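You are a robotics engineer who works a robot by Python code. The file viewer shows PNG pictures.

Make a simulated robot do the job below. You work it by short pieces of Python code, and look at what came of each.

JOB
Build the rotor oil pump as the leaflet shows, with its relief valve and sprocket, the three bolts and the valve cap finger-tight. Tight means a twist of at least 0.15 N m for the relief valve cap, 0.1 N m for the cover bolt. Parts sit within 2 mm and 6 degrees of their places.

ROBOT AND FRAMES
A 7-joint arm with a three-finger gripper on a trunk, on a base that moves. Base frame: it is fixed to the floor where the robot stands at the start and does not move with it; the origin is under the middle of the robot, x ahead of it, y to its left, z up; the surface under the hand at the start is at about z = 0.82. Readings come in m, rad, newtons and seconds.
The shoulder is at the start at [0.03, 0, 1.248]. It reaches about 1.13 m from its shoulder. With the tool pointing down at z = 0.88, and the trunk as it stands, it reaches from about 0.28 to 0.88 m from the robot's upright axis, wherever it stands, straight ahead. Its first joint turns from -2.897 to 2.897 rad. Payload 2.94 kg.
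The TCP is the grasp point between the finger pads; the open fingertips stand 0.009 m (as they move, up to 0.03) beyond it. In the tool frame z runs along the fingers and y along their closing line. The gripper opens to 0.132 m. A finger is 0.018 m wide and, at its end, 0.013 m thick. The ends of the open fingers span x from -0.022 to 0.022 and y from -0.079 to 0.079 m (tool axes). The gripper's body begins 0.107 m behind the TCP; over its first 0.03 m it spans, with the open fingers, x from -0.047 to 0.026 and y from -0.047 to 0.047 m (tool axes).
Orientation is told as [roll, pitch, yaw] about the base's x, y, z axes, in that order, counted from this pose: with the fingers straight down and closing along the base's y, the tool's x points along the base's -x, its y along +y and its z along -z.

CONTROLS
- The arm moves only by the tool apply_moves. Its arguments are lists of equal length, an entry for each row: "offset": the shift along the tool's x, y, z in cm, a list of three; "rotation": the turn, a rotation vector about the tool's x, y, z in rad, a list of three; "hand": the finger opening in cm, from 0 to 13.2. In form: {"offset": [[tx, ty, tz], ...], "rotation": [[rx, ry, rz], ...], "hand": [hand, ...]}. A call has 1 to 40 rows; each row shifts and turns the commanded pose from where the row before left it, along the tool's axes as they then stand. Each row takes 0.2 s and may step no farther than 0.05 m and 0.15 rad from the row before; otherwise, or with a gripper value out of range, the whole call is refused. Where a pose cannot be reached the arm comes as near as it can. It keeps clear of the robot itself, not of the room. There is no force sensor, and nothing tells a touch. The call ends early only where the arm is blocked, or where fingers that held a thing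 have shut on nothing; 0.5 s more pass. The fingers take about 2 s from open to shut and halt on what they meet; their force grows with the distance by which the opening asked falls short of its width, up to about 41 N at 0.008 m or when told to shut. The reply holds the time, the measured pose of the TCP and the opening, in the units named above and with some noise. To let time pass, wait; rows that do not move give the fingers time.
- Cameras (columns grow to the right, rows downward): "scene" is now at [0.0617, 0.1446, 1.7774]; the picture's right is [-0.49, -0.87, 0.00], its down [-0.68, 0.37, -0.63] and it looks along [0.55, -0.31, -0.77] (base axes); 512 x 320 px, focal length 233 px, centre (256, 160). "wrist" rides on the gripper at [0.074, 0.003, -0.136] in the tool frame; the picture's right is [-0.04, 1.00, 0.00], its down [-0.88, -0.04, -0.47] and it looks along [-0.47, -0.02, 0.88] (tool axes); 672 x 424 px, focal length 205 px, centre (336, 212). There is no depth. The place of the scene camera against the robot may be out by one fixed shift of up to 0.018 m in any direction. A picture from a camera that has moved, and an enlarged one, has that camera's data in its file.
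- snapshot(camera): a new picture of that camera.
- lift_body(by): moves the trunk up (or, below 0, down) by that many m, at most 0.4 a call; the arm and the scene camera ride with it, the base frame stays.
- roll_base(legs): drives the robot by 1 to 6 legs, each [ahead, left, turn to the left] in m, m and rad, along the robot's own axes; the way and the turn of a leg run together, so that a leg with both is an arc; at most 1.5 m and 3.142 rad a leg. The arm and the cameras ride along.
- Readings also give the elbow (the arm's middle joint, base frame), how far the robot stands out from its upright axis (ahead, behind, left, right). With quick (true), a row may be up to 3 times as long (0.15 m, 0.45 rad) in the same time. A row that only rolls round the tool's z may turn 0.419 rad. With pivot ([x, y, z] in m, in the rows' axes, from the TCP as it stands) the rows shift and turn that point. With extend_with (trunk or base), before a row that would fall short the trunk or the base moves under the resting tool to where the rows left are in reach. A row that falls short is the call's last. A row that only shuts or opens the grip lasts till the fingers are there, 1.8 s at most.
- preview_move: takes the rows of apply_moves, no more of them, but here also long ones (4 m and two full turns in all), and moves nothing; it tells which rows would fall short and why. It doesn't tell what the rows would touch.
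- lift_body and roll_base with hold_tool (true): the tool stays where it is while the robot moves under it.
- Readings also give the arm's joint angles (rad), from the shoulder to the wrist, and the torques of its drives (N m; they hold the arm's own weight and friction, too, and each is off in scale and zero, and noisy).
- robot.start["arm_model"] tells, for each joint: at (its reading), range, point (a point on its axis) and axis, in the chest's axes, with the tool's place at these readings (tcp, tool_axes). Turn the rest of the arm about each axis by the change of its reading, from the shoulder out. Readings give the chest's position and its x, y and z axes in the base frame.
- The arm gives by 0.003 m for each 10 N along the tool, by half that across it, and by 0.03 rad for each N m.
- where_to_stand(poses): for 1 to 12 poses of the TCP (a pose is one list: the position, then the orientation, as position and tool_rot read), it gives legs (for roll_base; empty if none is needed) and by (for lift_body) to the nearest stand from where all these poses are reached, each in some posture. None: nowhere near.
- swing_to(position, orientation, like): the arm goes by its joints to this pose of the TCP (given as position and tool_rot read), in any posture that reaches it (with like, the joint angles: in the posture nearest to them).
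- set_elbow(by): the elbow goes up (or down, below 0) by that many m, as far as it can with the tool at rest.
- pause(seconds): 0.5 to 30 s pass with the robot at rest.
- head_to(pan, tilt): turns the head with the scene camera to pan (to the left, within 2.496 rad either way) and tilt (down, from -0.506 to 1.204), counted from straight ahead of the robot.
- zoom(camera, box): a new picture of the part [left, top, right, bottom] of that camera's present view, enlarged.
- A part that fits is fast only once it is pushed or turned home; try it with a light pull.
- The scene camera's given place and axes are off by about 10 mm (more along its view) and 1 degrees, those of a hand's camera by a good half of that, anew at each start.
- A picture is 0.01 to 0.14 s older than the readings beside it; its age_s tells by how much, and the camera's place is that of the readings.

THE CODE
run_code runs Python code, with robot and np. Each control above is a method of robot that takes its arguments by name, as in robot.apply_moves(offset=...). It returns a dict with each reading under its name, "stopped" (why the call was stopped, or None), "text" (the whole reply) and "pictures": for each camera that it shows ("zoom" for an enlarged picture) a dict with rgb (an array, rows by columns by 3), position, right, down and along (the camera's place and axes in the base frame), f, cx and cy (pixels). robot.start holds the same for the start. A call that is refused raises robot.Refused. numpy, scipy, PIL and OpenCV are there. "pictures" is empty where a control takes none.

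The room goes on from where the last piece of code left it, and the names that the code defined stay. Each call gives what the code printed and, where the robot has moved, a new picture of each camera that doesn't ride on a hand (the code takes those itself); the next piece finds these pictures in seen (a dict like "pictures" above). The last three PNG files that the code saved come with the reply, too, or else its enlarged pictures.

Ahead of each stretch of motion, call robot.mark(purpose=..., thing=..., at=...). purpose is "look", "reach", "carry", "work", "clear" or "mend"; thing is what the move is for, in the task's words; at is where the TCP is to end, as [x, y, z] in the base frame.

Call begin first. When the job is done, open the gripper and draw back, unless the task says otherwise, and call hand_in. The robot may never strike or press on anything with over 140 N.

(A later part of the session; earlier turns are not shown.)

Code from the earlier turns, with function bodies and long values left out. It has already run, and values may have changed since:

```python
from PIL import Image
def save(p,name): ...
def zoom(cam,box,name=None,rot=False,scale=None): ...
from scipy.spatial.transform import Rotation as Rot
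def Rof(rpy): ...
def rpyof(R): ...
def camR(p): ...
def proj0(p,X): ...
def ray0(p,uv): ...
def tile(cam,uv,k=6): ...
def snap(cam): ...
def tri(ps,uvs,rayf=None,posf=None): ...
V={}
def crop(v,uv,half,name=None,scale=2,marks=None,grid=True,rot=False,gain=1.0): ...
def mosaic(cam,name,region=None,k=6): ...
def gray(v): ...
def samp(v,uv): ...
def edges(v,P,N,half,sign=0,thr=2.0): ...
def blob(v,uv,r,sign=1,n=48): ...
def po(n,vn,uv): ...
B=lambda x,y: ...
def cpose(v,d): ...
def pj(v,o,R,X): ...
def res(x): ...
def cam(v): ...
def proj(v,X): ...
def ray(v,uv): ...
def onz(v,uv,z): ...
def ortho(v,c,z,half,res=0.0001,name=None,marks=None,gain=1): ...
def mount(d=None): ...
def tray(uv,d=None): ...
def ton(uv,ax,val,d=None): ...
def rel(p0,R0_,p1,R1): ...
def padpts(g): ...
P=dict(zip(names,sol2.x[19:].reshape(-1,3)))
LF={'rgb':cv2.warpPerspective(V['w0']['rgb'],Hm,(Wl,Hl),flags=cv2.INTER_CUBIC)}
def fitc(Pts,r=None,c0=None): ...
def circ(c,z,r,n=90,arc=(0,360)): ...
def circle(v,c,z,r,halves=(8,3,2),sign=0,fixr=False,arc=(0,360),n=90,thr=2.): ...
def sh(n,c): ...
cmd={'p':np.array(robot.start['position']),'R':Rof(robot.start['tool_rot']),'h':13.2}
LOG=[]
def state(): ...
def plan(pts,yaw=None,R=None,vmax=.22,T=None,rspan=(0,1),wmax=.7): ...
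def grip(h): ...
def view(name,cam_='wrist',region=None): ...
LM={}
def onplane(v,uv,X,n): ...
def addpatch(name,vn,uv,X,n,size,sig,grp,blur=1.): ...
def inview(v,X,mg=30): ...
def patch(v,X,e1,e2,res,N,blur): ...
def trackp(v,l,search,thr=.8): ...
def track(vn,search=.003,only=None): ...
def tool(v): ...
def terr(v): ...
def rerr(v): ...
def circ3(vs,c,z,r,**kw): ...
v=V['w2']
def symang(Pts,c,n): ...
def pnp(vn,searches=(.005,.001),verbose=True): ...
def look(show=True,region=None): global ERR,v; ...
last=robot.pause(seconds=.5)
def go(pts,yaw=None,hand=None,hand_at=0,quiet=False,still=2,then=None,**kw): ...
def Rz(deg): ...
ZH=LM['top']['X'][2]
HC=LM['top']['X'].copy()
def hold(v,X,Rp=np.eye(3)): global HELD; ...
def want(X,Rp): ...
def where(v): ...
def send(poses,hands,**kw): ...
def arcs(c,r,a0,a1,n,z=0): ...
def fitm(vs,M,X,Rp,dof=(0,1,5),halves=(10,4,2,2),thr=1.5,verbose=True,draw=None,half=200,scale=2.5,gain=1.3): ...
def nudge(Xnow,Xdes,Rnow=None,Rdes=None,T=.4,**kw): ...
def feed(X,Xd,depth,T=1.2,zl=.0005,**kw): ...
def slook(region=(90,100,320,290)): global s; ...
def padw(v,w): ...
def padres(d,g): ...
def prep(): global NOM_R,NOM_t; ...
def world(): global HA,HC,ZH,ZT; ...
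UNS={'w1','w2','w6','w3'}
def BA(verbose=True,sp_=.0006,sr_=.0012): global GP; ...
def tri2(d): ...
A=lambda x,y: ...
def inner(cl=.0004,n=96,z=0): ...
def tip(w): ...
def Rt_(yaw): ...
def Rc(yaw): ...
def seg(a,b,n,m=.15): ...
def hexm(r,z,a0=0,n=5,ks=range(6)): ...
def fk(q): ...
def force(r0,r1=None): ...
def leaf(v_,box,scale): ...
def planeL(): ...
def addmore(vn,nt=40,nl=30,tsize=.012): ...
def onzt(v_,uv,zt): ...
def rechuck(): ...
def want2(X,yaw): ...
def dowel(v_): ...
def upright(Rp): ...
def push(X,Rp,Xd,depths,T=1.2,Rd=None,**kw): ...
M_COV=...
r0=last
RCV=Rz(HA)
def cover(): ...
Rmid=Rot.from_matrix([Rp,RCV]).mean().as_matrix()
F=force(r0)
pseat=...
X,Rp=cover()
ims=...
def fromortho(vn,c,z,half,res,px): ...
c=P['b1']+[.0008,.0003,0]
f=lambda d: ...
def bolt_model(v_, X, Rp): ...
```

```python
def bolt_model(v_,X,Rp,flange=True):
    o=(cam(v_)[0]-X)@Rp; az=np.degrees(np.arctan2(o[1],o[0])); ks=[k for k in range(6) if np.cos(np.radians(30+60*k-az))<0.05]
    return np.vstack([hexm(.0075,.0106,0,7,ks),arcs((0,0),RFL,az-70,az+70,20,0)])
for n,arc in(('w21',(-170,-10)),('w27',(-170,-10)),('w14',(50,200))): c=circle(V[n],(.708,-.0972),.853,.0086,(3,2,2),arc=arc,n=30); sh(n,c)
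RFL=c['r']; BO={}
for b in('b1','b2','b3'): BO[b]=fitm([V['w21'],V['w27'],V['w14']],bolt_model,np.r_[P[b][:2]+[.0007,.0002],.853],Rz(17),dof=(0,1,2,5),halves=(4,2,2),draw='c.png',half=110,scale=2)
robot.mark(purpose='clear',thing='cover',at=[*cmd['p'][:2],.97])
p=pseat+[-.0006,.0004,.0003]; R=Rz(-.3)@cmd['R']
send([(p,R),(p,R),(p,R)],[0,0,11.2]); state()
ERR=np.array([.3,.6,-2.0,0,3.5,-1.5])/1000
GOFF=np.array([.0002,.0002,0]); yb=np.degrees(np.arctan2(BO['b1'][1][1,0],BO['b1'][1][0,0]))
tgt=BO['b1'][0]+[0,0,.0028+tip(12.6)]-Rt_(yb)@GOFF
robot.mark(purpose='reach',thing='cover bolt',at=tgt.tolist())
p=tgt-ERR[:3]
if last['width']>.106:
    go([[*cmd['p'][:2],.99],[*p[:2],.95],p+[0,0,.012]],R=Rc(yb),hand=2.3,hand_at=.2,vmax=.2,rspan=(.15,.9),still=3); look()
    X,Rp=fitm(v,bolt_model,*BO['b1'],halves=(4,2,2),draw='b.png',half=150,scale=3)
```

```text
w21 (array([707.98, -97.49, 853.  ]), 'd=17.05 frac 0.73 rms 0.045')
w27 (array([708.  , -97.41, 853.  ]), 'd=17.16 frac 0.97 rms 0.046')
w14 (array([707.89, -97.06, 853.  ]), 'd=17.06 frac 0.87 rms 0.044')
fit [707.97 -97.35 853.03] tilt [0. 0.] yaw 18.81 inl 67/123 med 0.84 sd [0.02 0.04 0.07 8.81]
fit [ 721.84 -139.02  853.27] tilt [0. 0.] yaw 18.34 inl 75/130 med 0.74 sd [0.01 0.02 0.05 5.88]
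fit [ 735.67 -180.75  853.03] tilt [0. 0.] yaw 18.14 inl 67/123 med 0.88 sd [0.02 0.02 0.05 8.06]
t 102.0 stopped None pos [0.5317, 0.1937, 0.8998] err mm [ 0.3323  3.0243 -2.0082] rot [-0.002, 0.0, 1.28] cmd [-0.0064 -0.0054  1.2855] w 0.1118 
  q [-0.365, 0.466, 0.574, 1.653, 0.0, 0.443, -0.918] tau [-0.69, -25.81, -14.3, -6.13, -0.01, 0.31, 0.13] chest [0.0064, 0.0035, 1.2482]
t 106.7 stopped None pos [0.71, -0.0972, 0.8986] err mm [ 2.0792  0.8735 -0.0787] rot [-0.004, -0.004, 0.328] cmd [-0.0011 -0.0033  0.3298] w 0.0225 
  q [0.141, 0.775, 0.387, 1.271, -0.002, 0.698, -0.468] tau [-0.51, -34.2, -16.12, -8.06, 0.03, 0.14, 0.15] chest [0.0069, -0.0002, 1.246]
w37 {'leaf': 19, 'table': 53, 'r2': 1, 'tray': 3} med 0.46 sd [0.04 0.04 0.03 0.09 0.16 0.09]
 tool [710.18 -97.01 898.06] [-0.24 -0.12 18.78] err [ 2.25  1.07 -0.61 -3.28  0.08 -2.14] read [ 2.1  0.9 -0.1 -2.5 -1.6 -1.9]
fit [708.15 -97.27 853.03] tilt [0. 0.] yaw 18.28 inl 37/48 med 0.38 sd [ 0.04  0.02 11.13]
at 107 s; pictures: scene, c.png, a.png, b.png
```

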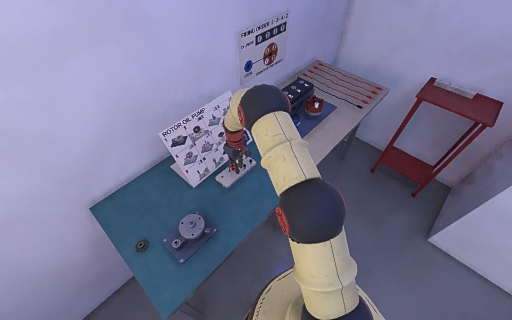

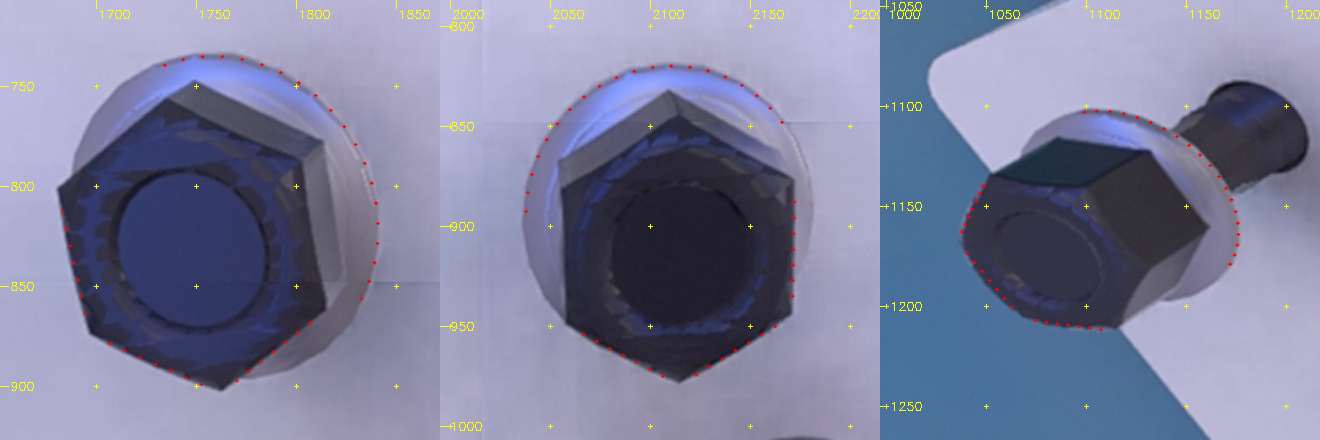

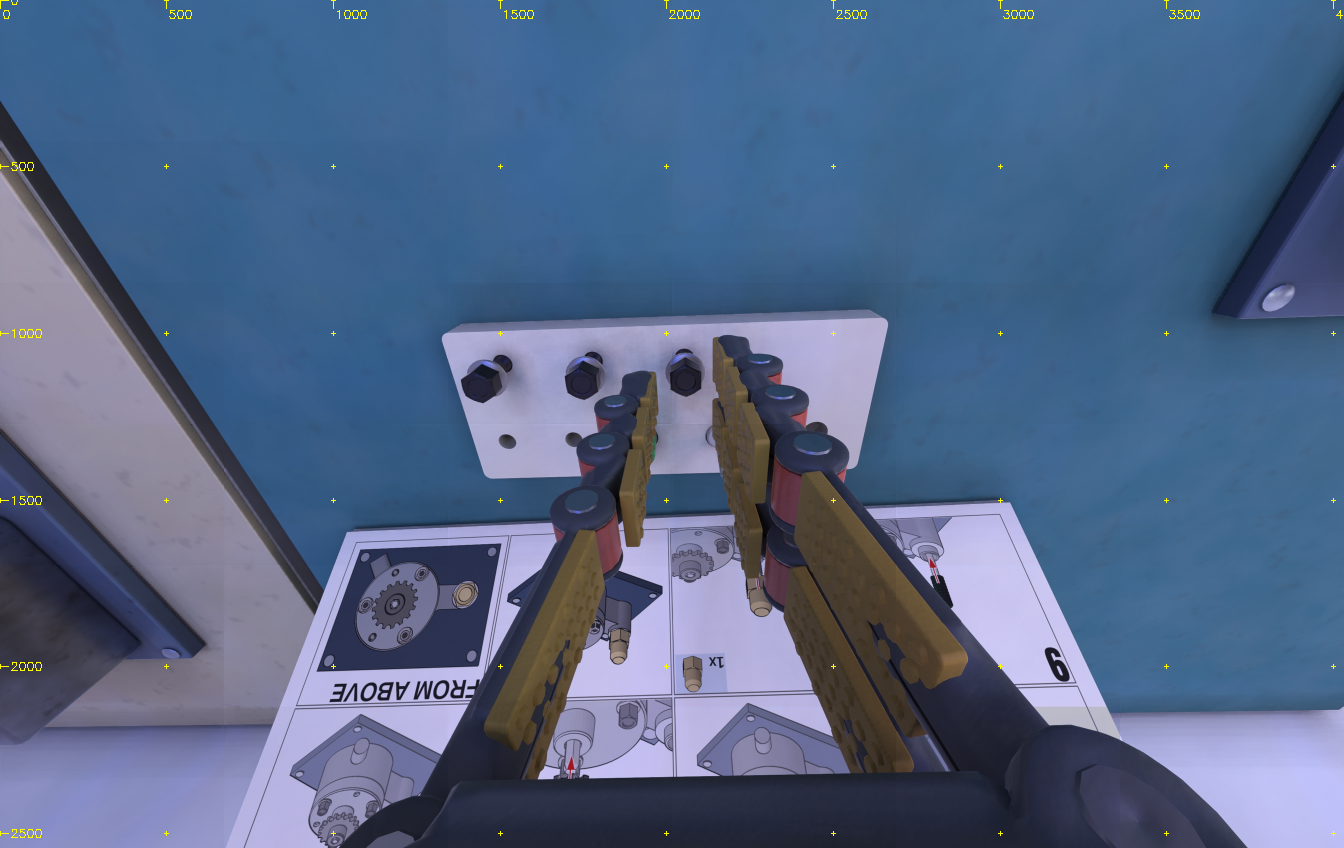

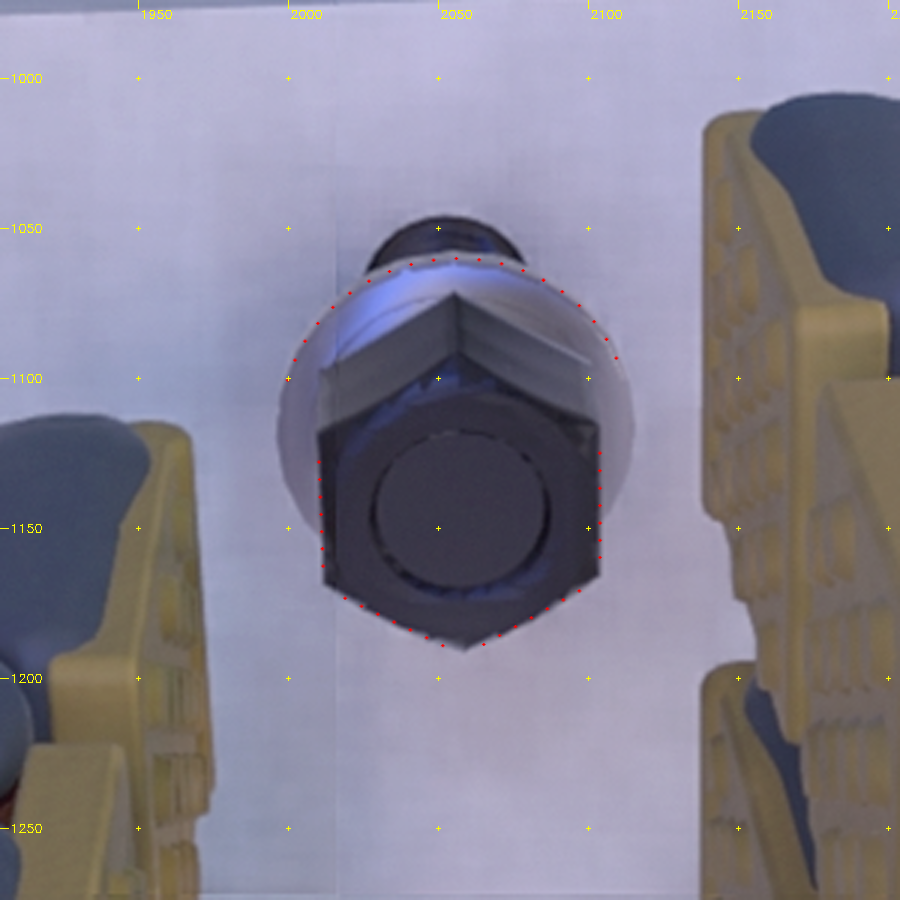

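```python
tgt=X+[0,0,.0028+tip(12.6)]-Rt_(yb)@GOFF
go(tgt-np.array([1.5,.95,-1.5])/1000,T=.8,still=1); look(False); p,R=tool(v); e=R.T@(p-tgt); print(e*1000)
if abs(e[0])<.0006 and abs(e[1])<.0008 and abs(e[2])<.0007: grip(0)
else: go(cmd['p']+.8*(tgt-p),T=.4,then=0,still=1)
look(False); vg=v
crop(v,(2050,1180),(150,110),'a.png',4.4,gain=1.5)
```

```text
t 107.8 stopped None pos [0.7071, -0.0952, 0.8861] err mm [ 0.1934  3.1459 -0.0787] rot [-0.004, -0.004, 0.328] cmd [-0.0011 -0.0033  0.3298] w 0.0225 
  q [0.141, 0.789, 0.394, 1.267, -0.002, 0.679, -0.468] tau [0.06, -34.62, -16.15, -7.73, 0.13, 0.13, 0.11] chest [0.007, -0.0002, 1.246]
w38 {'leaf': 17, 'table': 45, 'r2': 1, 'tray': 4} med 0.51 sd [0.04 0.04 0.04 0.1  0.17 0.1 ]
 tool [707.74 -95.51 885.46] [-0.22 -0.1  18.78] err [ 0.83  2.83 -0.72 -2.97  0.56 -2.15] read [ 0.2  3.1 -0.1 -2.5 -1.6 -1.9]
[ 0.0231  1.9926 -0.7856]
t 109.5 stopped None pos [0.7081, -0.0971, 0.8846] err mm [ 0.661   2.751  -0.9562] rot [-0.004, -0.002, 0.328] cmd [-0.0011 -0.0033  0.3298] w 0.012 
  q [0.145, 0.792, 0.394, 1.265, -0.003, 0.679, -0.469] tau [-0.43, -34.05, -16.39, -8.24, 0.06, 0.18, 0.18] chest [0.007, -0.0002, 1.246]
w39 {'leaf': 18, 'table': 48, 'r2': 1, 'tray': 4} med 0.41 sd [0.04 0.04 0.04 0.1  0.19 0.1 ]
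 tool [708.17 -97.57 884.73] [-0.24 -0.12 18.78] err [ 0.73  2.28 -0.82 -3.23  0.26 -2.1 ] read [ 0.7  2.8 -1.  -3.1  0.3 -1.9]
at 110 s; pictures: scene, a.png
```

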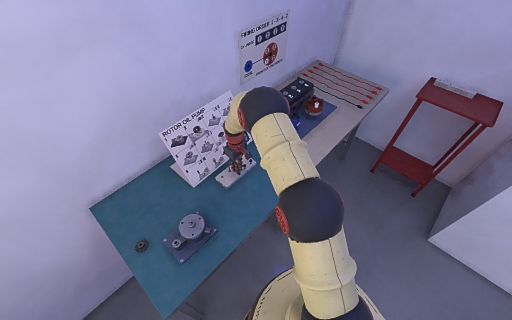

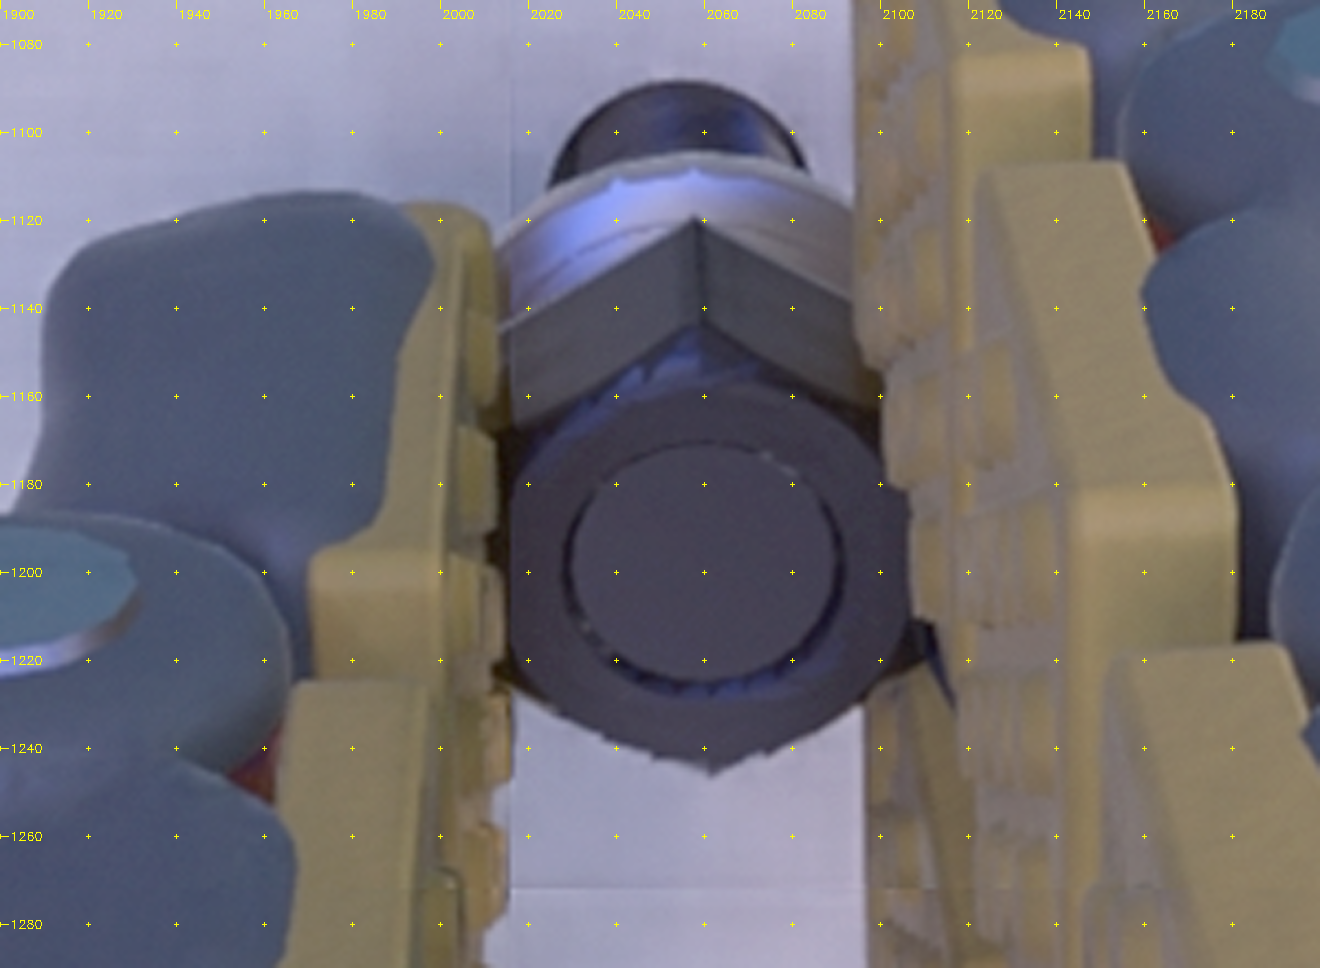

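```python
def heldbolt(v_,X,Rp,tipvis=False):
    o=(cam(v_)[0]-X)@Rp; az=np.degrees(np.arctan2(o[1],o[0])); ks=[k for k in range(6) if np.cos(np.radians(30+60*k-az))<-.6]
    M=[hexm(.0075,.0106,0,7,ks),arcs((0,0),RFL,az-35,az+30,14,0),arcs((0,0),.0038,0,345,24,.0109)]
    if tipvis: M.append(arcs((0,0),.0039,az-60,az+60,14,-.029))
    return np.vstack(M)
X,Rp=fitm(v,heldbolt,X,Rp,halves=(4,2,2),draw='b.png',half=120,scale=4); hold(v,X,Rp)
ZC=ZH+.016
BH={k:np.r_[LM[k]['X'][:2],ZC] for k in('h0','h2','h4')}
ERR=np.array([.5,3.0,-2.0,-4.5,4,-3.5])/1000
p,R=want2(BH['h4']+[0,0,.035],62)
robot.mark(purpose='carry',thing='cover bolt',at=(p-[0,0,.025]).tolist())
go([[*cmd['p'][:2],.985],[*p[:2],.99],p],R=R,vmax=.15,rspan=(.12,.9),still=3); look(); X,Rp=where(v)
X,Rp=fitm(v,lambda *a:heldbolt(*a,True),X,Rp,dof=(0,1,3,4,5),halves=(4,2,2),draw='b.png',half=160,scale=3); print((X-Rp[:,2]*.03-BH['h4'])*1000)
fitm(v,M_COV,HC,RCV,halves=(5,2,2))
```

```text
fit [707.96 -97.37 853.03] tilt [0. 0.] yaw 19.43 inl 26/52 med 0.84 sd [ 0.03  0.03 34.62]
held at [ 0.19  0.39 31.71] axis [   -2.     -4.1 -1000. ]
t 115.4 stopped None pos [0.559, 0.2235, 0.9577] err mm [ 0.0281  4.5873 -2.1381] rot [-0.003, -0.003, 1.088] cmd [-0.0014 -0.0058  1.0856] w 0.012 
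  q [-0.398, 0.44, 0.501, 1.604, 0.0, 0.59, -0.689] tau [0.0, -27.23, -14.58, -7.39, -0.02, 0.18, 0.18] chest [0.0056, 0.0031, 1.247]
w40 {'valve': 1, 'leaf': 10, 'table': 57, 'r0': 1, 'r1': 1, 'r2': 1, 'tower': 1, 'trh': 1} med 0.45 sd [0.05 0.05 0.03 0.16 0.16 0.07]
 tool [559.4  223.41 957.72] [-0.1  -0.1  62.29] err [ 0.43  4.5  -2.12 -3.78  1.7   1.54] read [ 0.   4.6 -2.1 -3.3 -0.1  2.4]
part [559.04 223.45 926.01] tilt mrad [ 2.3 -0.9] yaw 62.94
fit [558.93 223.52 926.01] tilt [8.7 1.7] yaw 63.99 inl 45/66 med 0.47 sd [ 0.03  0.03  1.71  1.98 24.66]
[-0.3641  1.541   4.8821]
fit [532.25 191.59 875.13] tilt [0. 0.] yaw -71.88 inl 100/114 med 0.27 sd [0.02 0.02 0.42]
at 115 s; pictures: scene, a.png, b.png
```

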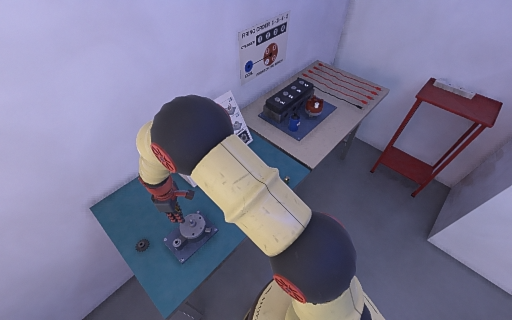

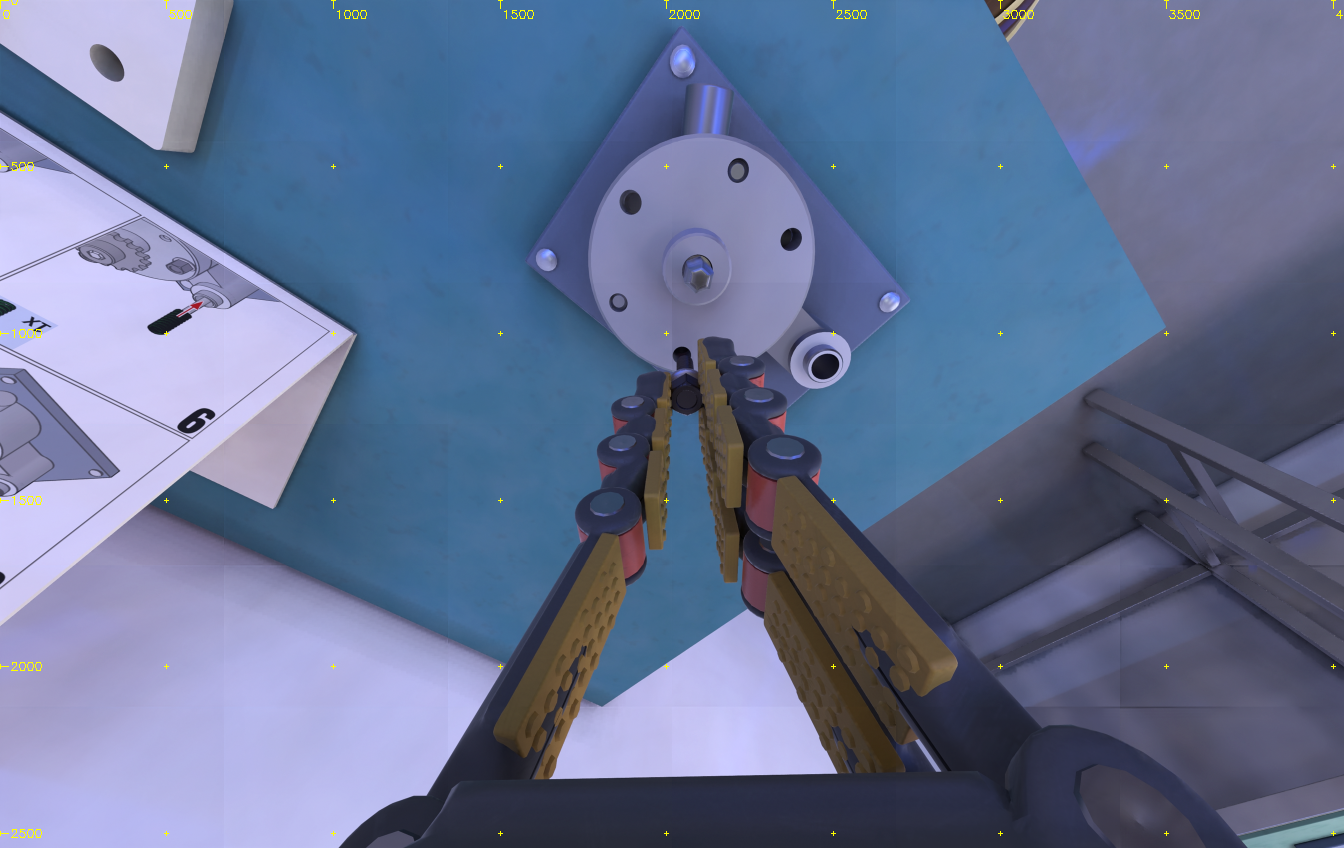

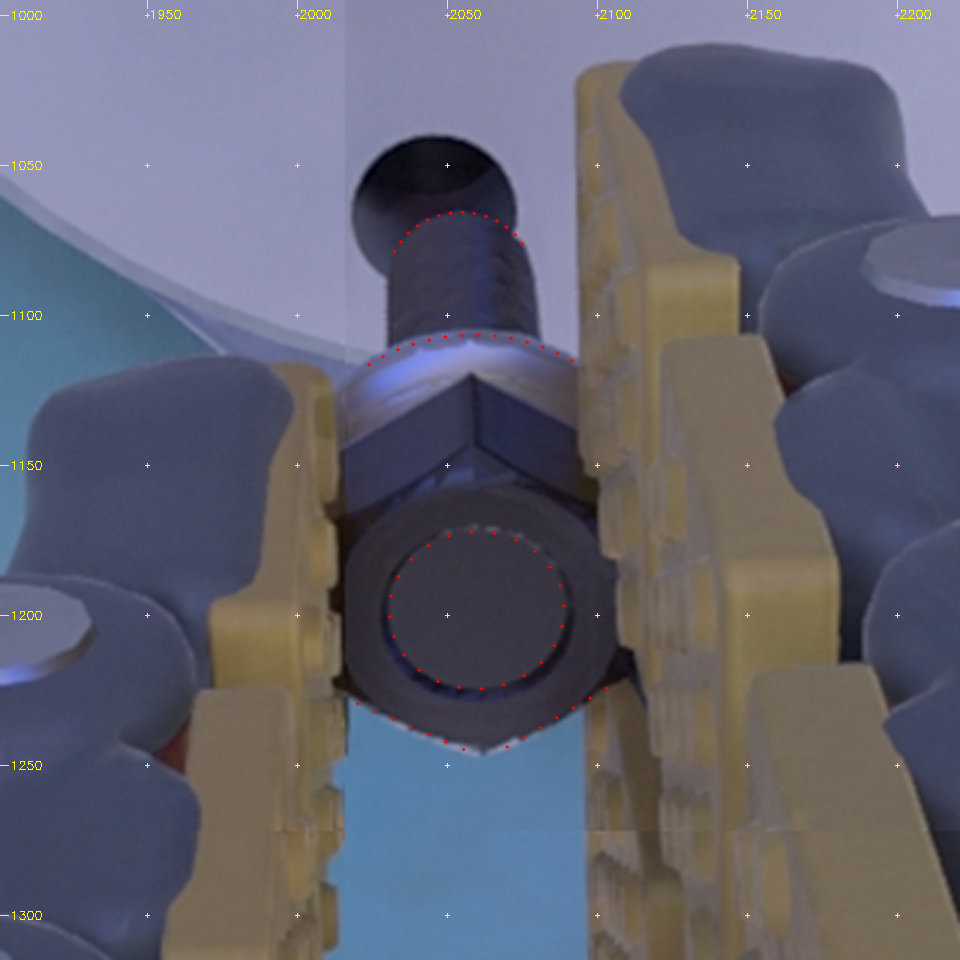

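```python
r0=last
def bolt(k,draw='b.png'):
    X,Rp=where(v); X1,R1=fitm(v,heldbolt,X,Rp,dof=(0,1,5),halves=(4,2,2),draw=draw,half=160,scale=2.5); print('flange rel',(X-BH[k])*1000); return X,Rp
X,Rp=where(v)
aim=BH['h4']+[.0001,-.00025,.03]
push(X,Rp,aim,[-.0025,.004,.013],T=1.6); force(r0); look(False); X,Rp=bolt('h4')
```

```text
part [559.04 223.45 926.01] tilt mrad [ 2.3 -0.9] yaw 62.94
t 117.5 stopped None pos [0.5589, 0.2198, 0.9401] err mm [-0.0986  2.6324 -1.858 ] rot [-0.001, -0.006, 1.087] cmd [-0.0039 -0.0062  1.0856] w 0.012 
  q [-0.389, 0.463, 0.513, 1.595, 0.009, 0.56, -0.705] tau [1.38, -26.68, -14.43, -6.39, -0.44, 0.3, 0.08] chest [0.0055, 0.0036, 1.247]
force [-0.4  2.5  0.4] tau7 -0.10
w41 {'valve': 1, 'leaf': 9, 'table': 53, 'r0': 1, 'r1': 1, 'r2': 1, 'tower': 1, 'trh': 1} med 0.36 sd [0.04 0.04 0.02 0.14 0.14 0.07]
 tool [559.96 219.87 940.72] [ 0.03 -0.28 62.26] err [ 0.96  2.7  -1.24  0.93  4.53  1.13] read [-0.1  2.6 -1.9  1.2  2.6  1.4]
part [559.58 220.02 909.01] tilt mrad [ 2.8 -4.7] yaw 62.92
fit [559.55 220.11 909.01] tilt [ 2.9 -4.6] yaw 64.15 inl 30/52 med 0.68 sd [ 0.03  0.04 21.33]
flange rel [ 0.5458 -1.9043 17.8783]
at 118 s; pictures: scene, b.png
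```

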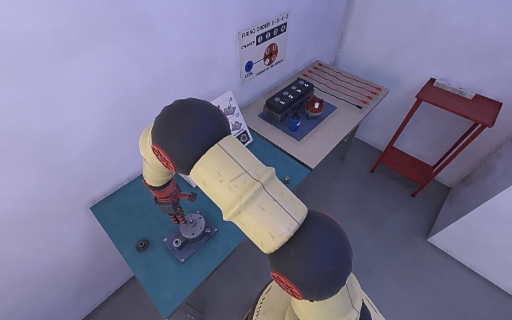

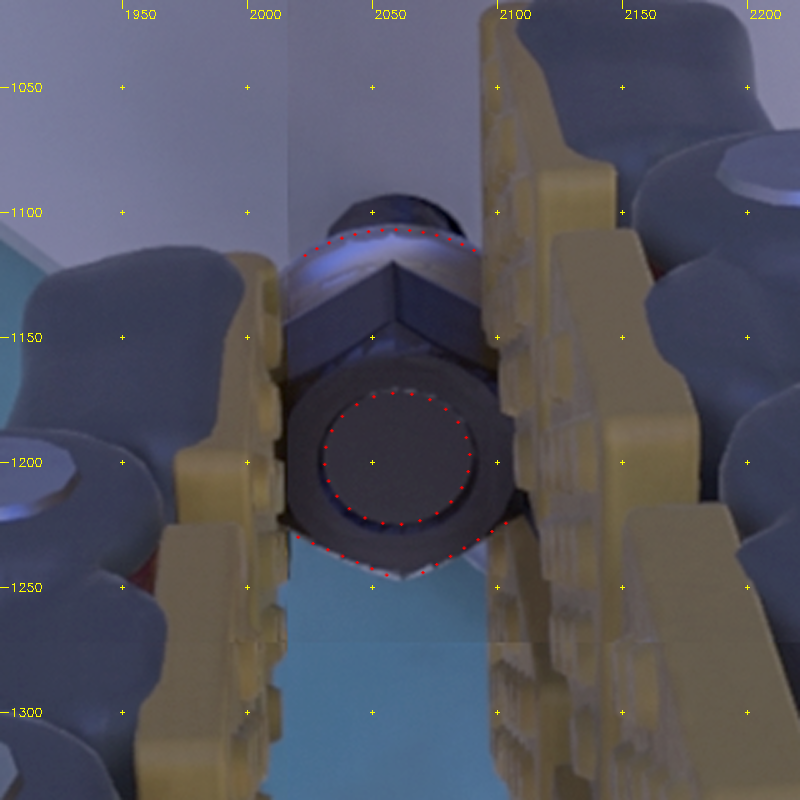

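```python
p=cmd['p']+[-.0005,.0014,0]
go([p-[0,0,.001],p-[0,0,.007]],T=1.2); force(r0); look(False); X,Rp=bolt('h4'); fitm(v,M_COV,HC,RCV,halves=(5,2,2))
```

```text
t 119.2 stopped None pos [0.5587, 0.2218, 0.9338] err mm [ 0.2014  3.2324 -1.158 ] rot [-0.003, -0.001, 1.087] cmd [-0.0039 -0.0062  1.0856] w 0.012 
  q [-0.396, 0.475, 0.52, 1.592, -0.003, 0.548, -0.688] tau [-0.66, -27.4, -14.42, -5.95, 0.23, 0.35, 0.15] chest [0.0059, 0.003, 1.247]
force [ 1.3 -0.9 -0.1] tau7 -0.03
w42 {'valve': 1, 'leaf': 8, 'table': 54, 'r0': 1, 'r2': 1, 'tower': 1, 'trh': 1} med 0.37 sd [0.05 0.04 0.03 0.14 0.16 0.07]
 tool [559.05 221.84 932.99] [-0.2  -0.09 62.26] err [ 0.55  3.27 -1.97 -3.86  2.39  0.98] read [ 0.2  3.2 -1.2 -4.2  3.2  1.4]
part [558.74 221.84 901.28] tilt mrad [0.7 0.1] yaw 62.91
fit [558.65 221.98 901.28] tilt [0.7 0.1] yaw 64.54 inl 32/52 med 0.82 sd [ 0.03  0.03 20.26]
flange rel [-0.3002 -0.0854 10.1524]
fit [532.29 191.54 875.13] tilt [0. 0.] yaw -71.69 inl 88/114 med 0.41 sd [0.02 0.02 0.49]
at 119 s; pictures: scene, b.png
```

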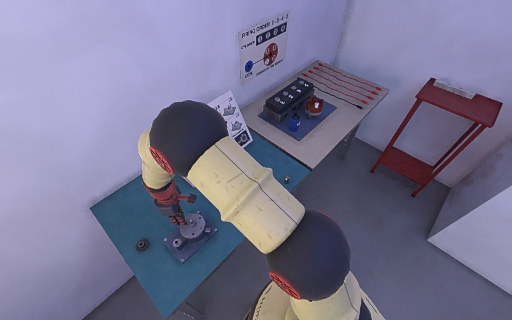

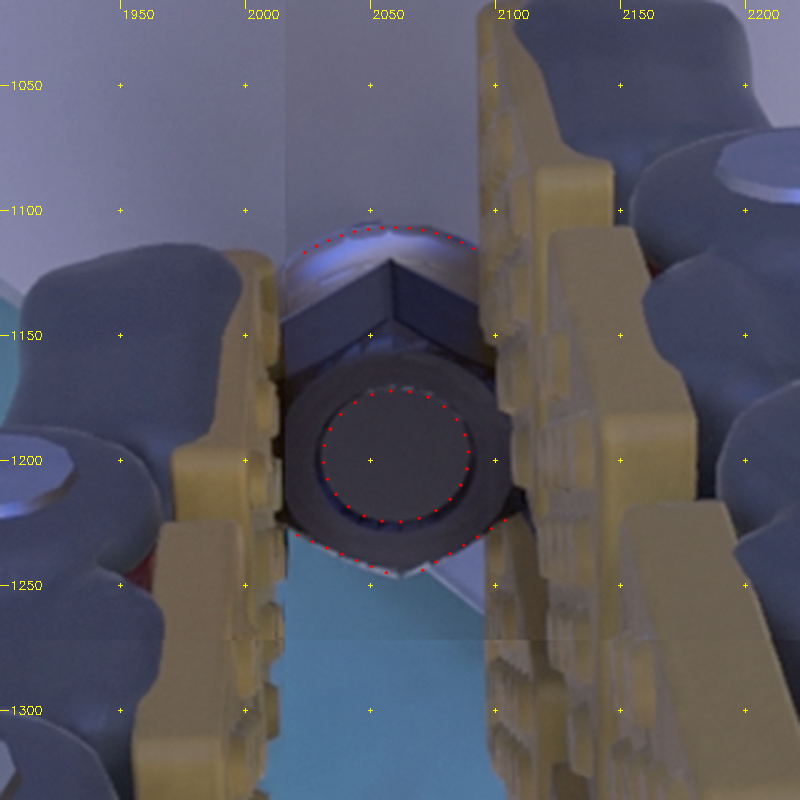

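```python
r0=last
for i in range(3):
    go(cmd['p']+[.0001*(i==0),0,-.004],T=.6,still=0 ,quiet=True); F=force(r0); print(last['position'][2]-cmd['p'][2])
    if F[2]>2.5: break
look(False); X,Rp=bolt('h4')
```

```text
force [ 1.5 -0.1 -0.9] tau7 0.01
-0.000857952726346034
force [0.6 1.1 1.9] tau7 0.00
0.0019420472736538796
force [-4.   1.4 10.8] tau7 -0.06
0.005942047273653883
w43 {'valve': 1, 'leaf': 8, 'table': 52, 'r0': 1, 'r1': 1, 'r2': 1, 'tower': 1, 'trh': 1} med 0.36 sd [0.04 0.04 0.02 0.14 0.13 0.07]
 tool [559.45 221.87 927.62] [-0.19 -0.16 62.29] err [ 0.85  3.3   4.66 -2.71  2.12  1.6 ] read [-0.3  2.6  5.9 -4.2  3.2  1.4]
part [559.15 221.91 895.91] tilt mrad [ 0.4 -1.1] yaw 62.94
fit [559.06 222.04 895.91] tilt [ 0.4 -1.1] yaw 59.48 inl 29/52 med 0.80 sd [ 0.04  0.04 22.02]
flange rel [ 0.1123 -0.0188  4.7766]
at 122 s; pictures: scene, b.png
```

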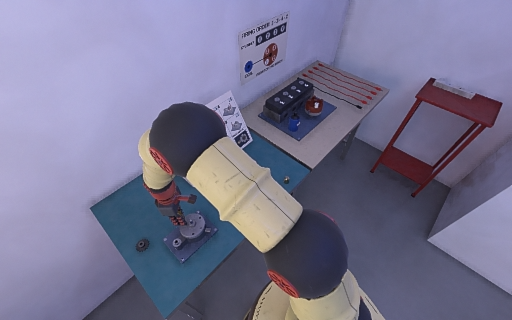

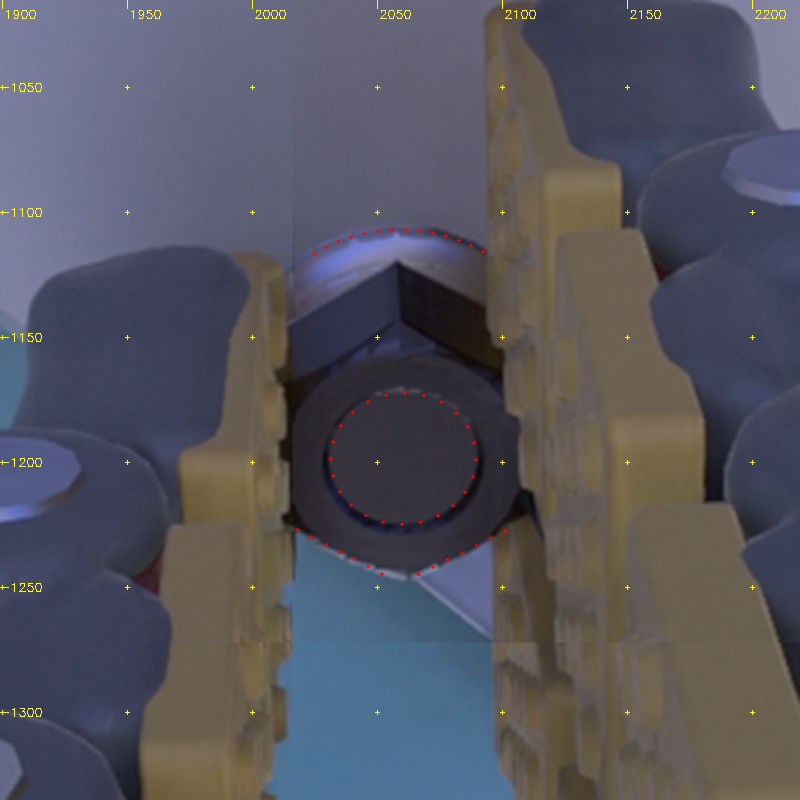

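```python
def rolls(deg,step=.32):
    a=np.radians(deg); n=max(2,int(np.ceil(abs(a)/step))+1); w=np.ones(n); w[0]=w[-1]=.5; return a*w/w.sum()
def rows(lst):
    # (offset m in tool axes, roll about tool z in rad (+ = clockwise from above), hand)
    global last
    p,R=cmd['p'].copy(),cmd['R'].copy()
    for o,a,h in lst: p=p+R@np.array(o,float); R=R@Rot.from_rotvec([0,0,a]).as_matrix()
    r=robot.apply_moves(offset=[[float(100*x) for x in o] for o,a,h in lst],rotation=[[0.,0.,float(a)] for o,a,h in lst],hand=[float(h) for o,a,h in lst])
    cmd.update(p=p,R=R,h=lst[-1][2]); last=r; LOG.append(dict(p=p.copy(),R=R.copy(),h=cmd['h'],r={k:x for k,x in r.items() if k!='pictures'}))
    if r['stopped']: cmd.update(p=np.array(r['position']),R=Rof(r['tool_rot'])); print('STOPPED',r['stopped'])
    return r
Z3=(0,0,0)
def brief():
    r=last; print('t',r['clock'],'yaw %.1f lag %.2f'%(np.degrees(r['tool_rot'][2]),np.degrees(np.angle(np.exp(1j*(r['tool_rot'][2]-rpyof(cmd['R'])[2]))))),'z',r['position'][2],'err',np.round((np.array(r['position'])-cmd['p'])*1000,1),'w',r['width'],'q7',r['joint angles'][6],'tau',r['joint torques'])
def turn(deg,step=.32,still=0,pre=None):
    rows((pre or [])+[(Z3,a,cmd['h']) for a in rolls(deg,step)]+[(Z3,0,cmd['h'])]*still); brief()
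robot.mark(purpose='work',thing='cover bolt',at=(BH['h4']+[0,0,.0317]).tolist())
turn(90,pre=[((0,0,-.003),0,0)]); force(r0)
if abs(last['joint torques'][6]-.13)<.2: turn(90,still=1); force(r0)
look(); X,Rp=bolt('h4')
```

```text
t 123.8 yaw -27.7 lag 0.13 z 0.926 err [0.2 3.2 0. ] w 0.012 q7 0.881 tau [0.2, -25.11, -11.77, -7.04, 0.08, -0.53, 0.11]
force [-3.4 -0.1  7.4] tau7 -0.04
t 125.3 yaw -117.7 lag 0.06 z 0.9271 err [-0.1  3.7  1.1] w 0.012 q7 2.449 tau [0.16, -25.85, -13.63, -6.69, 0.09, -0.34, 0.17]
force [-2.6  0.2  4.2] tau7 0.02
w44 {'valve': 1, 'leaf': 9, 'table': 61, 'r2': 1, 'r3': 1, 'tray': 1, 'tower': 1, 'trh': 1} med 0.48 sd [0.05 0.03 0.02 0.13 0.17 0.06]
 tool [558.53 221.98 926.98] [  -0.07   -0.03 -116.88] err [-0.05  3.42  1.02 -3.53  7.57 16.04] read [-0.1  3.7  1.1 -4.5  6.7  1. ]
part [558.92 221.98 895.27] tilt mrad [-3.3 -0.1] yaw -116.23
fit [558.97 221.73 895.27] tilt [-3.3 -0.1] yaw -116.97 inl 39/52 med 0.49 sd [ 0.03  0.03 21.42]
flange rel [-0.1139  0.0508  4.1378]
at 125 s; pictures: scene, a.png, b.png
```

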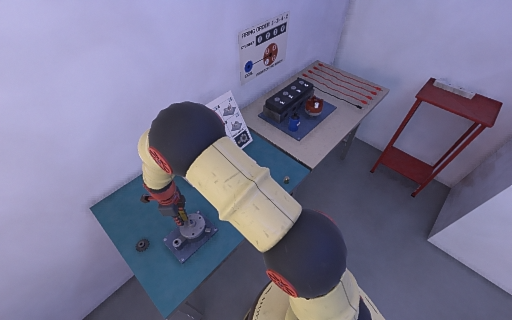

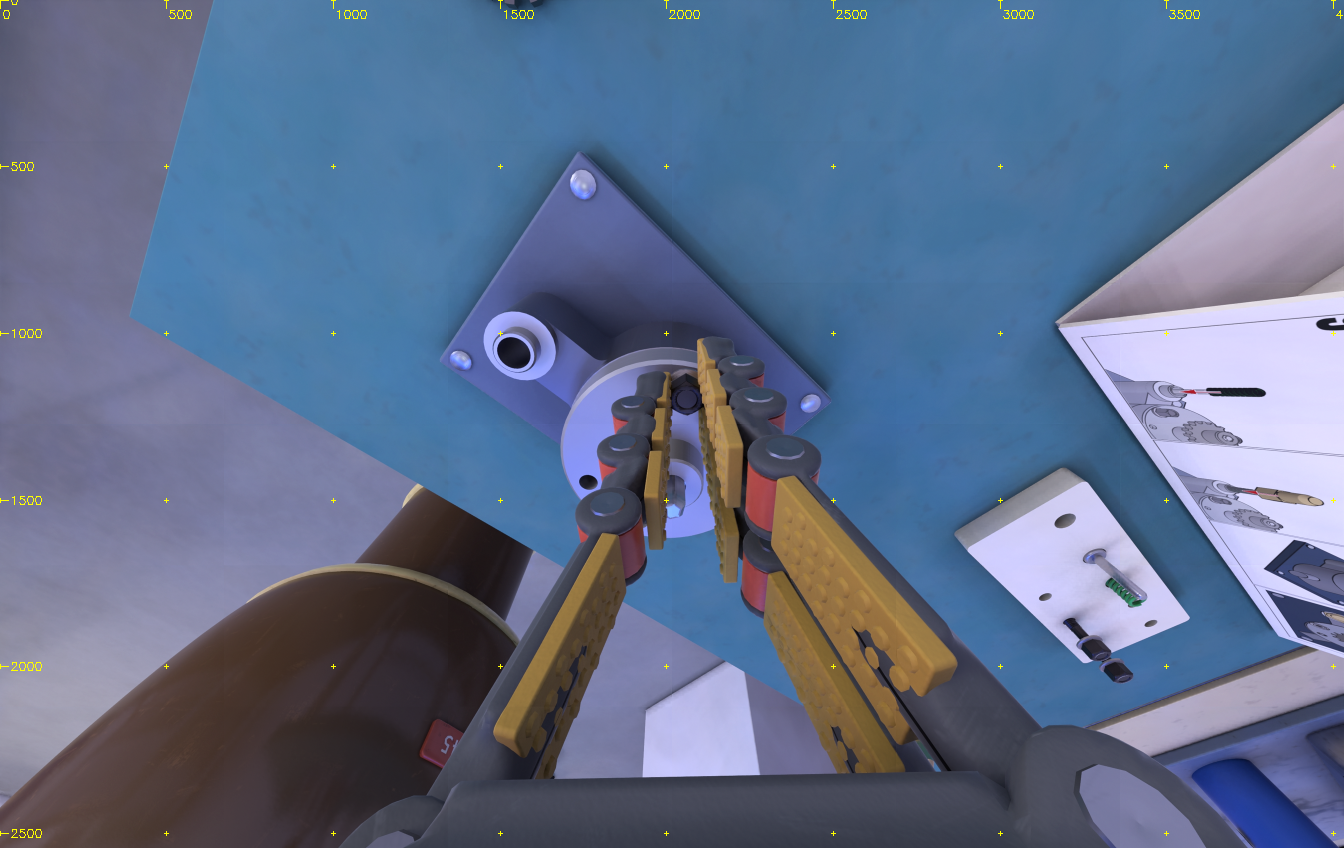

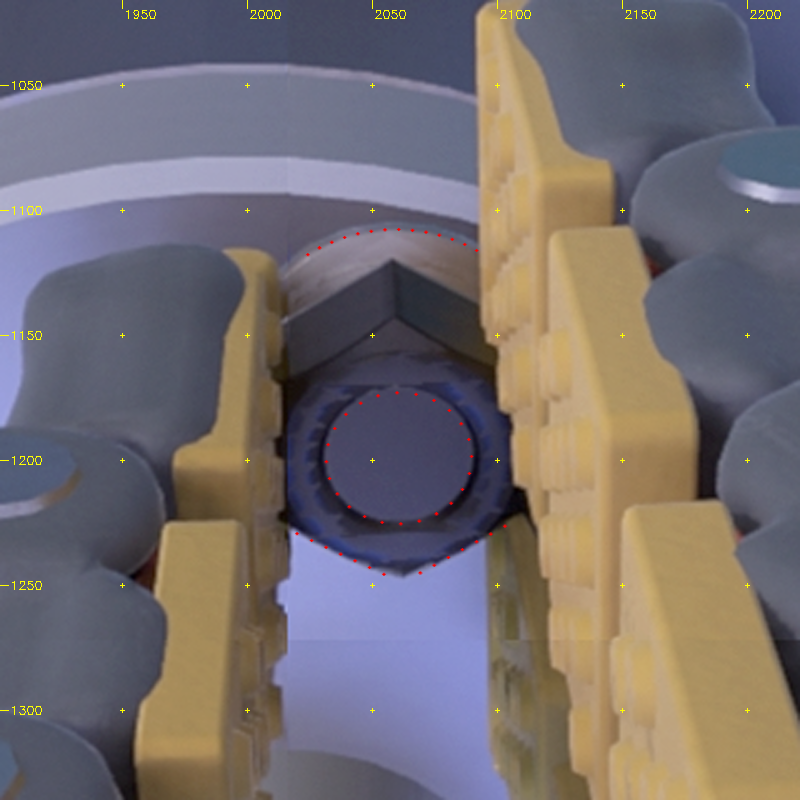

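```python
UNS.add('w44')
dp=cmd['R'].T@np.array([-.0002,0,.0032])
rows([(dp,0,0),(Z3,0,2.0)]+[(Z3,a,2.0) for a in rolls(-180,.4)]+[(Z3,0,2.0)]); brief()
look(False); p,R=tool(v); X,Rp=fitm(v,bolt_model,BH['h4']+[0,0,.0041],Rz(62.5),dof=(0,1,5),halves=(4,2,2),draw='b.png',half=160,scale=2.5); print(R.T@(X-p)*1000,(X-BH['h4'])*1000)
```

```text
t 128.6 yaw 62.3 lag 0.08 z 0.9276 err [-0.3  3.3 -1.6] w 0.0196 q7 -0.688 tau [-0.41, -28.26, -14.25, -7.0, 0.01, 0.11, 0.14]
w45 {'valve': 1, 'leaf': 8, 'table': 48, 'r0': 1, 'r1': 1, 'r2': 1, 'tower': 1, 'trh': 1} med 0.42 sd [0.04 0.04 0.03 0.15 0.16 0.08]
 tool [557.98 221.89 927.89] [-0.47 -0.32 62.38] err [-0.4   3.34 -1.27 -2.62 -3.6   3.12] read [-0.3  3.3 -1.6  0.2 -3.6  1.4]
fit [559.07 222.07 895.23] tilt [0. 0.] yaw 61.65 inl 25/48 med 0.93 sd [ 0.03  0.04 10.33]
[-0.4875 -0.6138 32.664 ] [0.0354 0.1483 4.1   ]
at 129 s; pictures: scene, b.png
```

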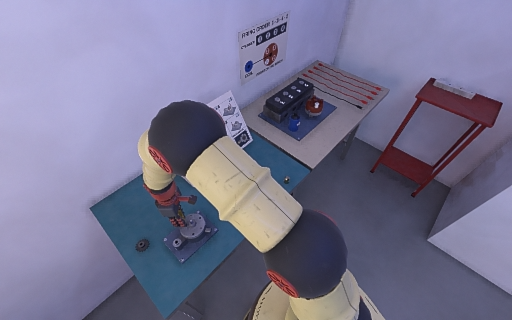

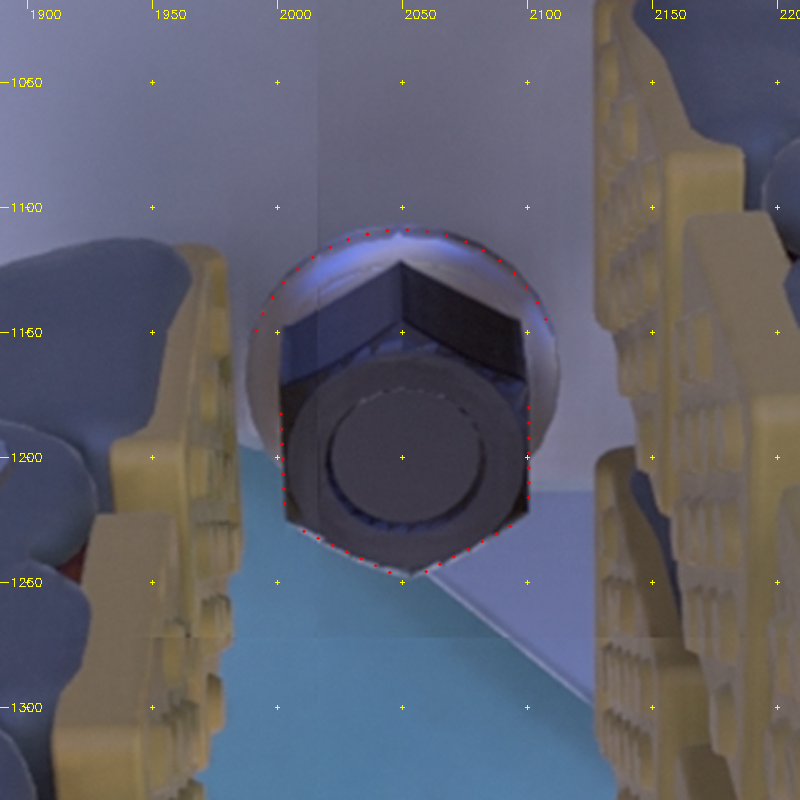

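```python
def stroke(deg=180,first=None,back=True,hop=2.0):
    L=[]
    if back: L+=[(Z3,0,hop)]+[(Z3,a,hop) for a in rolls(-deg,.4)]
    if first is not None: L+=[(first,0,hop)]
    L+=[(Z3,0,0),((0,0,.00125*deg/360),0,0)]+[(Z3,a,0) for a in rolls(deg,.36)]
    rows(L); brief()
stroke(first=cmd['R'].T@np.array([.0006,0,-.0007]),back=False)
for i in range(3):
    if abs(last['joint torques'][6]-.13)>.15 or last['stopped'] or abs(last['width']-.012)>.0012: break
    stroke()
look(False); X,Rp=where(v); X,Rp=fitm(v,heldbolt,BH['h4']+[0,0,.0016],Rp,dof=(2,5),halves=(6,2,2),draw='b.png',half=160,scale=2.5); print((X-BH['h4'])*1000); UNS.add(v['name'])
```

```text
t 132.1 yaw -118.1 lag -0.29 z 0.9254 err [-0.5  3.7 -2.4] w 0.0118 q7 2.45 tau [2.88, -28.91, -16.14, -8.41, -1.04, -0.53, 0.15]
t 138.5 yaw -117.9 lag -0.06 z 0.9258 err [-0.5  3.8 -1.4] w 0.0118 q7 2.45 tau [1.88, -28.11, -15.89, -8.29, -0.81, -0.61, 0.13]
t 145.3 yaw -117.9 lag -0.12 z 0.9252 err [-0.4  3.8 -1.4] w 0.0118 q7 2.452 tau [0.61, -29.03, -15.85, -8.02, -0.13, -0.82, 0.08]
t 152.0 yaw -117.7 lag 0.06 z 0.9255 err [-0.5  3.9 -0.5] w 0.0129 q7 2.436 tau [3.4, -27.89, -14.7, -6.95, -1.05, 0.29, 0.14]
w46 {'valve': 1, 'leaf': 8, 'table': 59, 'r2': 1, 'r3': 1, 'tray': 1, 'tower': 1, 'trh': 1} med 0.50 sd [0.05 0.03 0.02 0.13 0.17 0.07]
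 tool [559.28 222.34 924.58] [  -0.04    0.3  -117.16] err [ 0.28  3.77 -1.38  1.2   4.42 11.09] read [-0.5  3.9 -0.5  0.8  3.9  1. ]
part [559.77 222.49 892.88] tilt mrad [-6.4 -4.8] yaw -116.51
fit [559.04 221.93 892.91] tilt [-6.5 -4.7] yaw -117.51 inl 32/52 med 0.79 sd [ 0.06 25.77]
[0.     0.     1.7837]
at 152 s; pictures: scene, b.png
```

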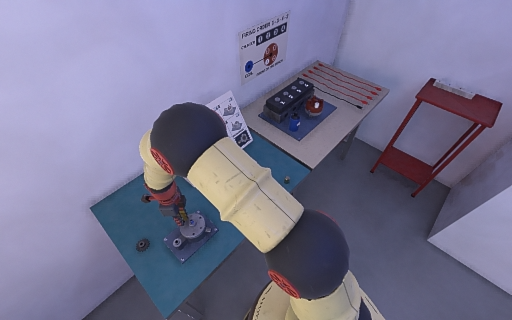

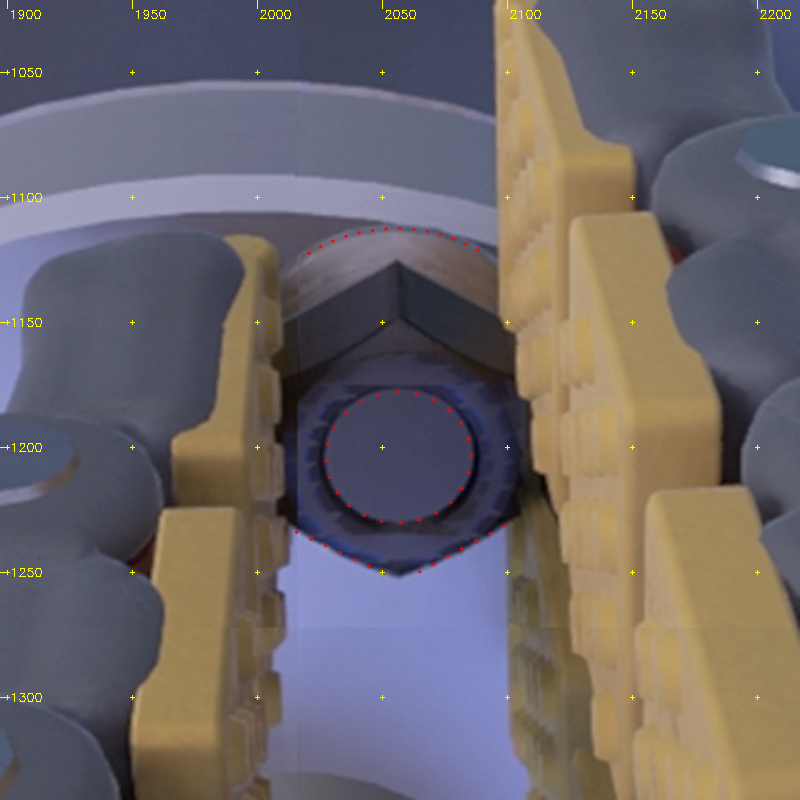

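```python
def regrip(deg=180,first=None,hop=2.0):
    L=[(Z3,0,hop)]+[(Z3,a,hop) for a in rolls(-deg,.4)]
    if first is not None: L+=[(first,0,hop)]
    return L+[(Z3,0,0),((0,0,.00125*deg/360),0,0)]
def free(): return abs(last['joint torques'][6]-.13)<.1 and not last['stopped'] and last['width']<.0133
stroke(first=cmd['R'].T@np.array([0,.0003,0]))
done=0
if free():
    turn(90,pre=regrip()); done=90
    if free(): turn(90); done=180
look(False); X,Rp=where(v); X,Rp=fitm(v,heldbolt,BH['h4']+[0,0,.0005],Rp,dof=(2,5),halves=(6,2,2),draw='b.png',half=160,scale=2.5); print((X-BH['h4'])*1000,done); UNS.add(v['name'])
```

```text
t 158.5 yaw -117.6 lag 0.17 z 0.9252 err [-0.3  4.6 -0.1] w 0.0129 q7 2.436 tau [3.5, -27.54, -14.42, -6.61, -1.07, -0.13, 0.13]
t 164.0 yaw -28.0 lag -0.22 z 0.9223 err [ 0.6  3.4 -2.4] w 0.0115 q7 0.881 tau [1.43, -29.19, -14.37, -8.3, -0.73, -0.51, 0.19]
t 165.5 yaw -117.9 lag -0.12 z 0.9227 err [-0.2  3.4 -2. ] w 0.0115 q7 2.452 tau [1.99, -29.32, -16.02, -8.26, -1.07, -0.55, 0.15]
w47 {'valve': 1, 'leaf': 8, 'table': 59, 'r2': 1, 'r3': 1, 'tray': 1, 'tower': 1, 'trh': 1} med 0.46 sd [0.05 0.03 0.02 0.13 0.17 0.07]
 tool [558.48 221.96 922.71] [   0.02    0.04 -117.25] err [-0.53  3.69 -2.   -3.11  5.67  9.56] read [-0.2  3.4 -2.  -2.4  2.2 -2. ]
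part [558.93 221.97 891.  ] tilt mrad [-5.2 -0.5] yaw -116.60
fit [559.04 221.93 891.7 ] tilt [-5.2 -0.4] yaw -117.80 inl 33/52 med 0.80 sd [ 0.08 44.62]
[0.     0.     0.5733] 180
at 166 s; pictures: scene, b.png
```

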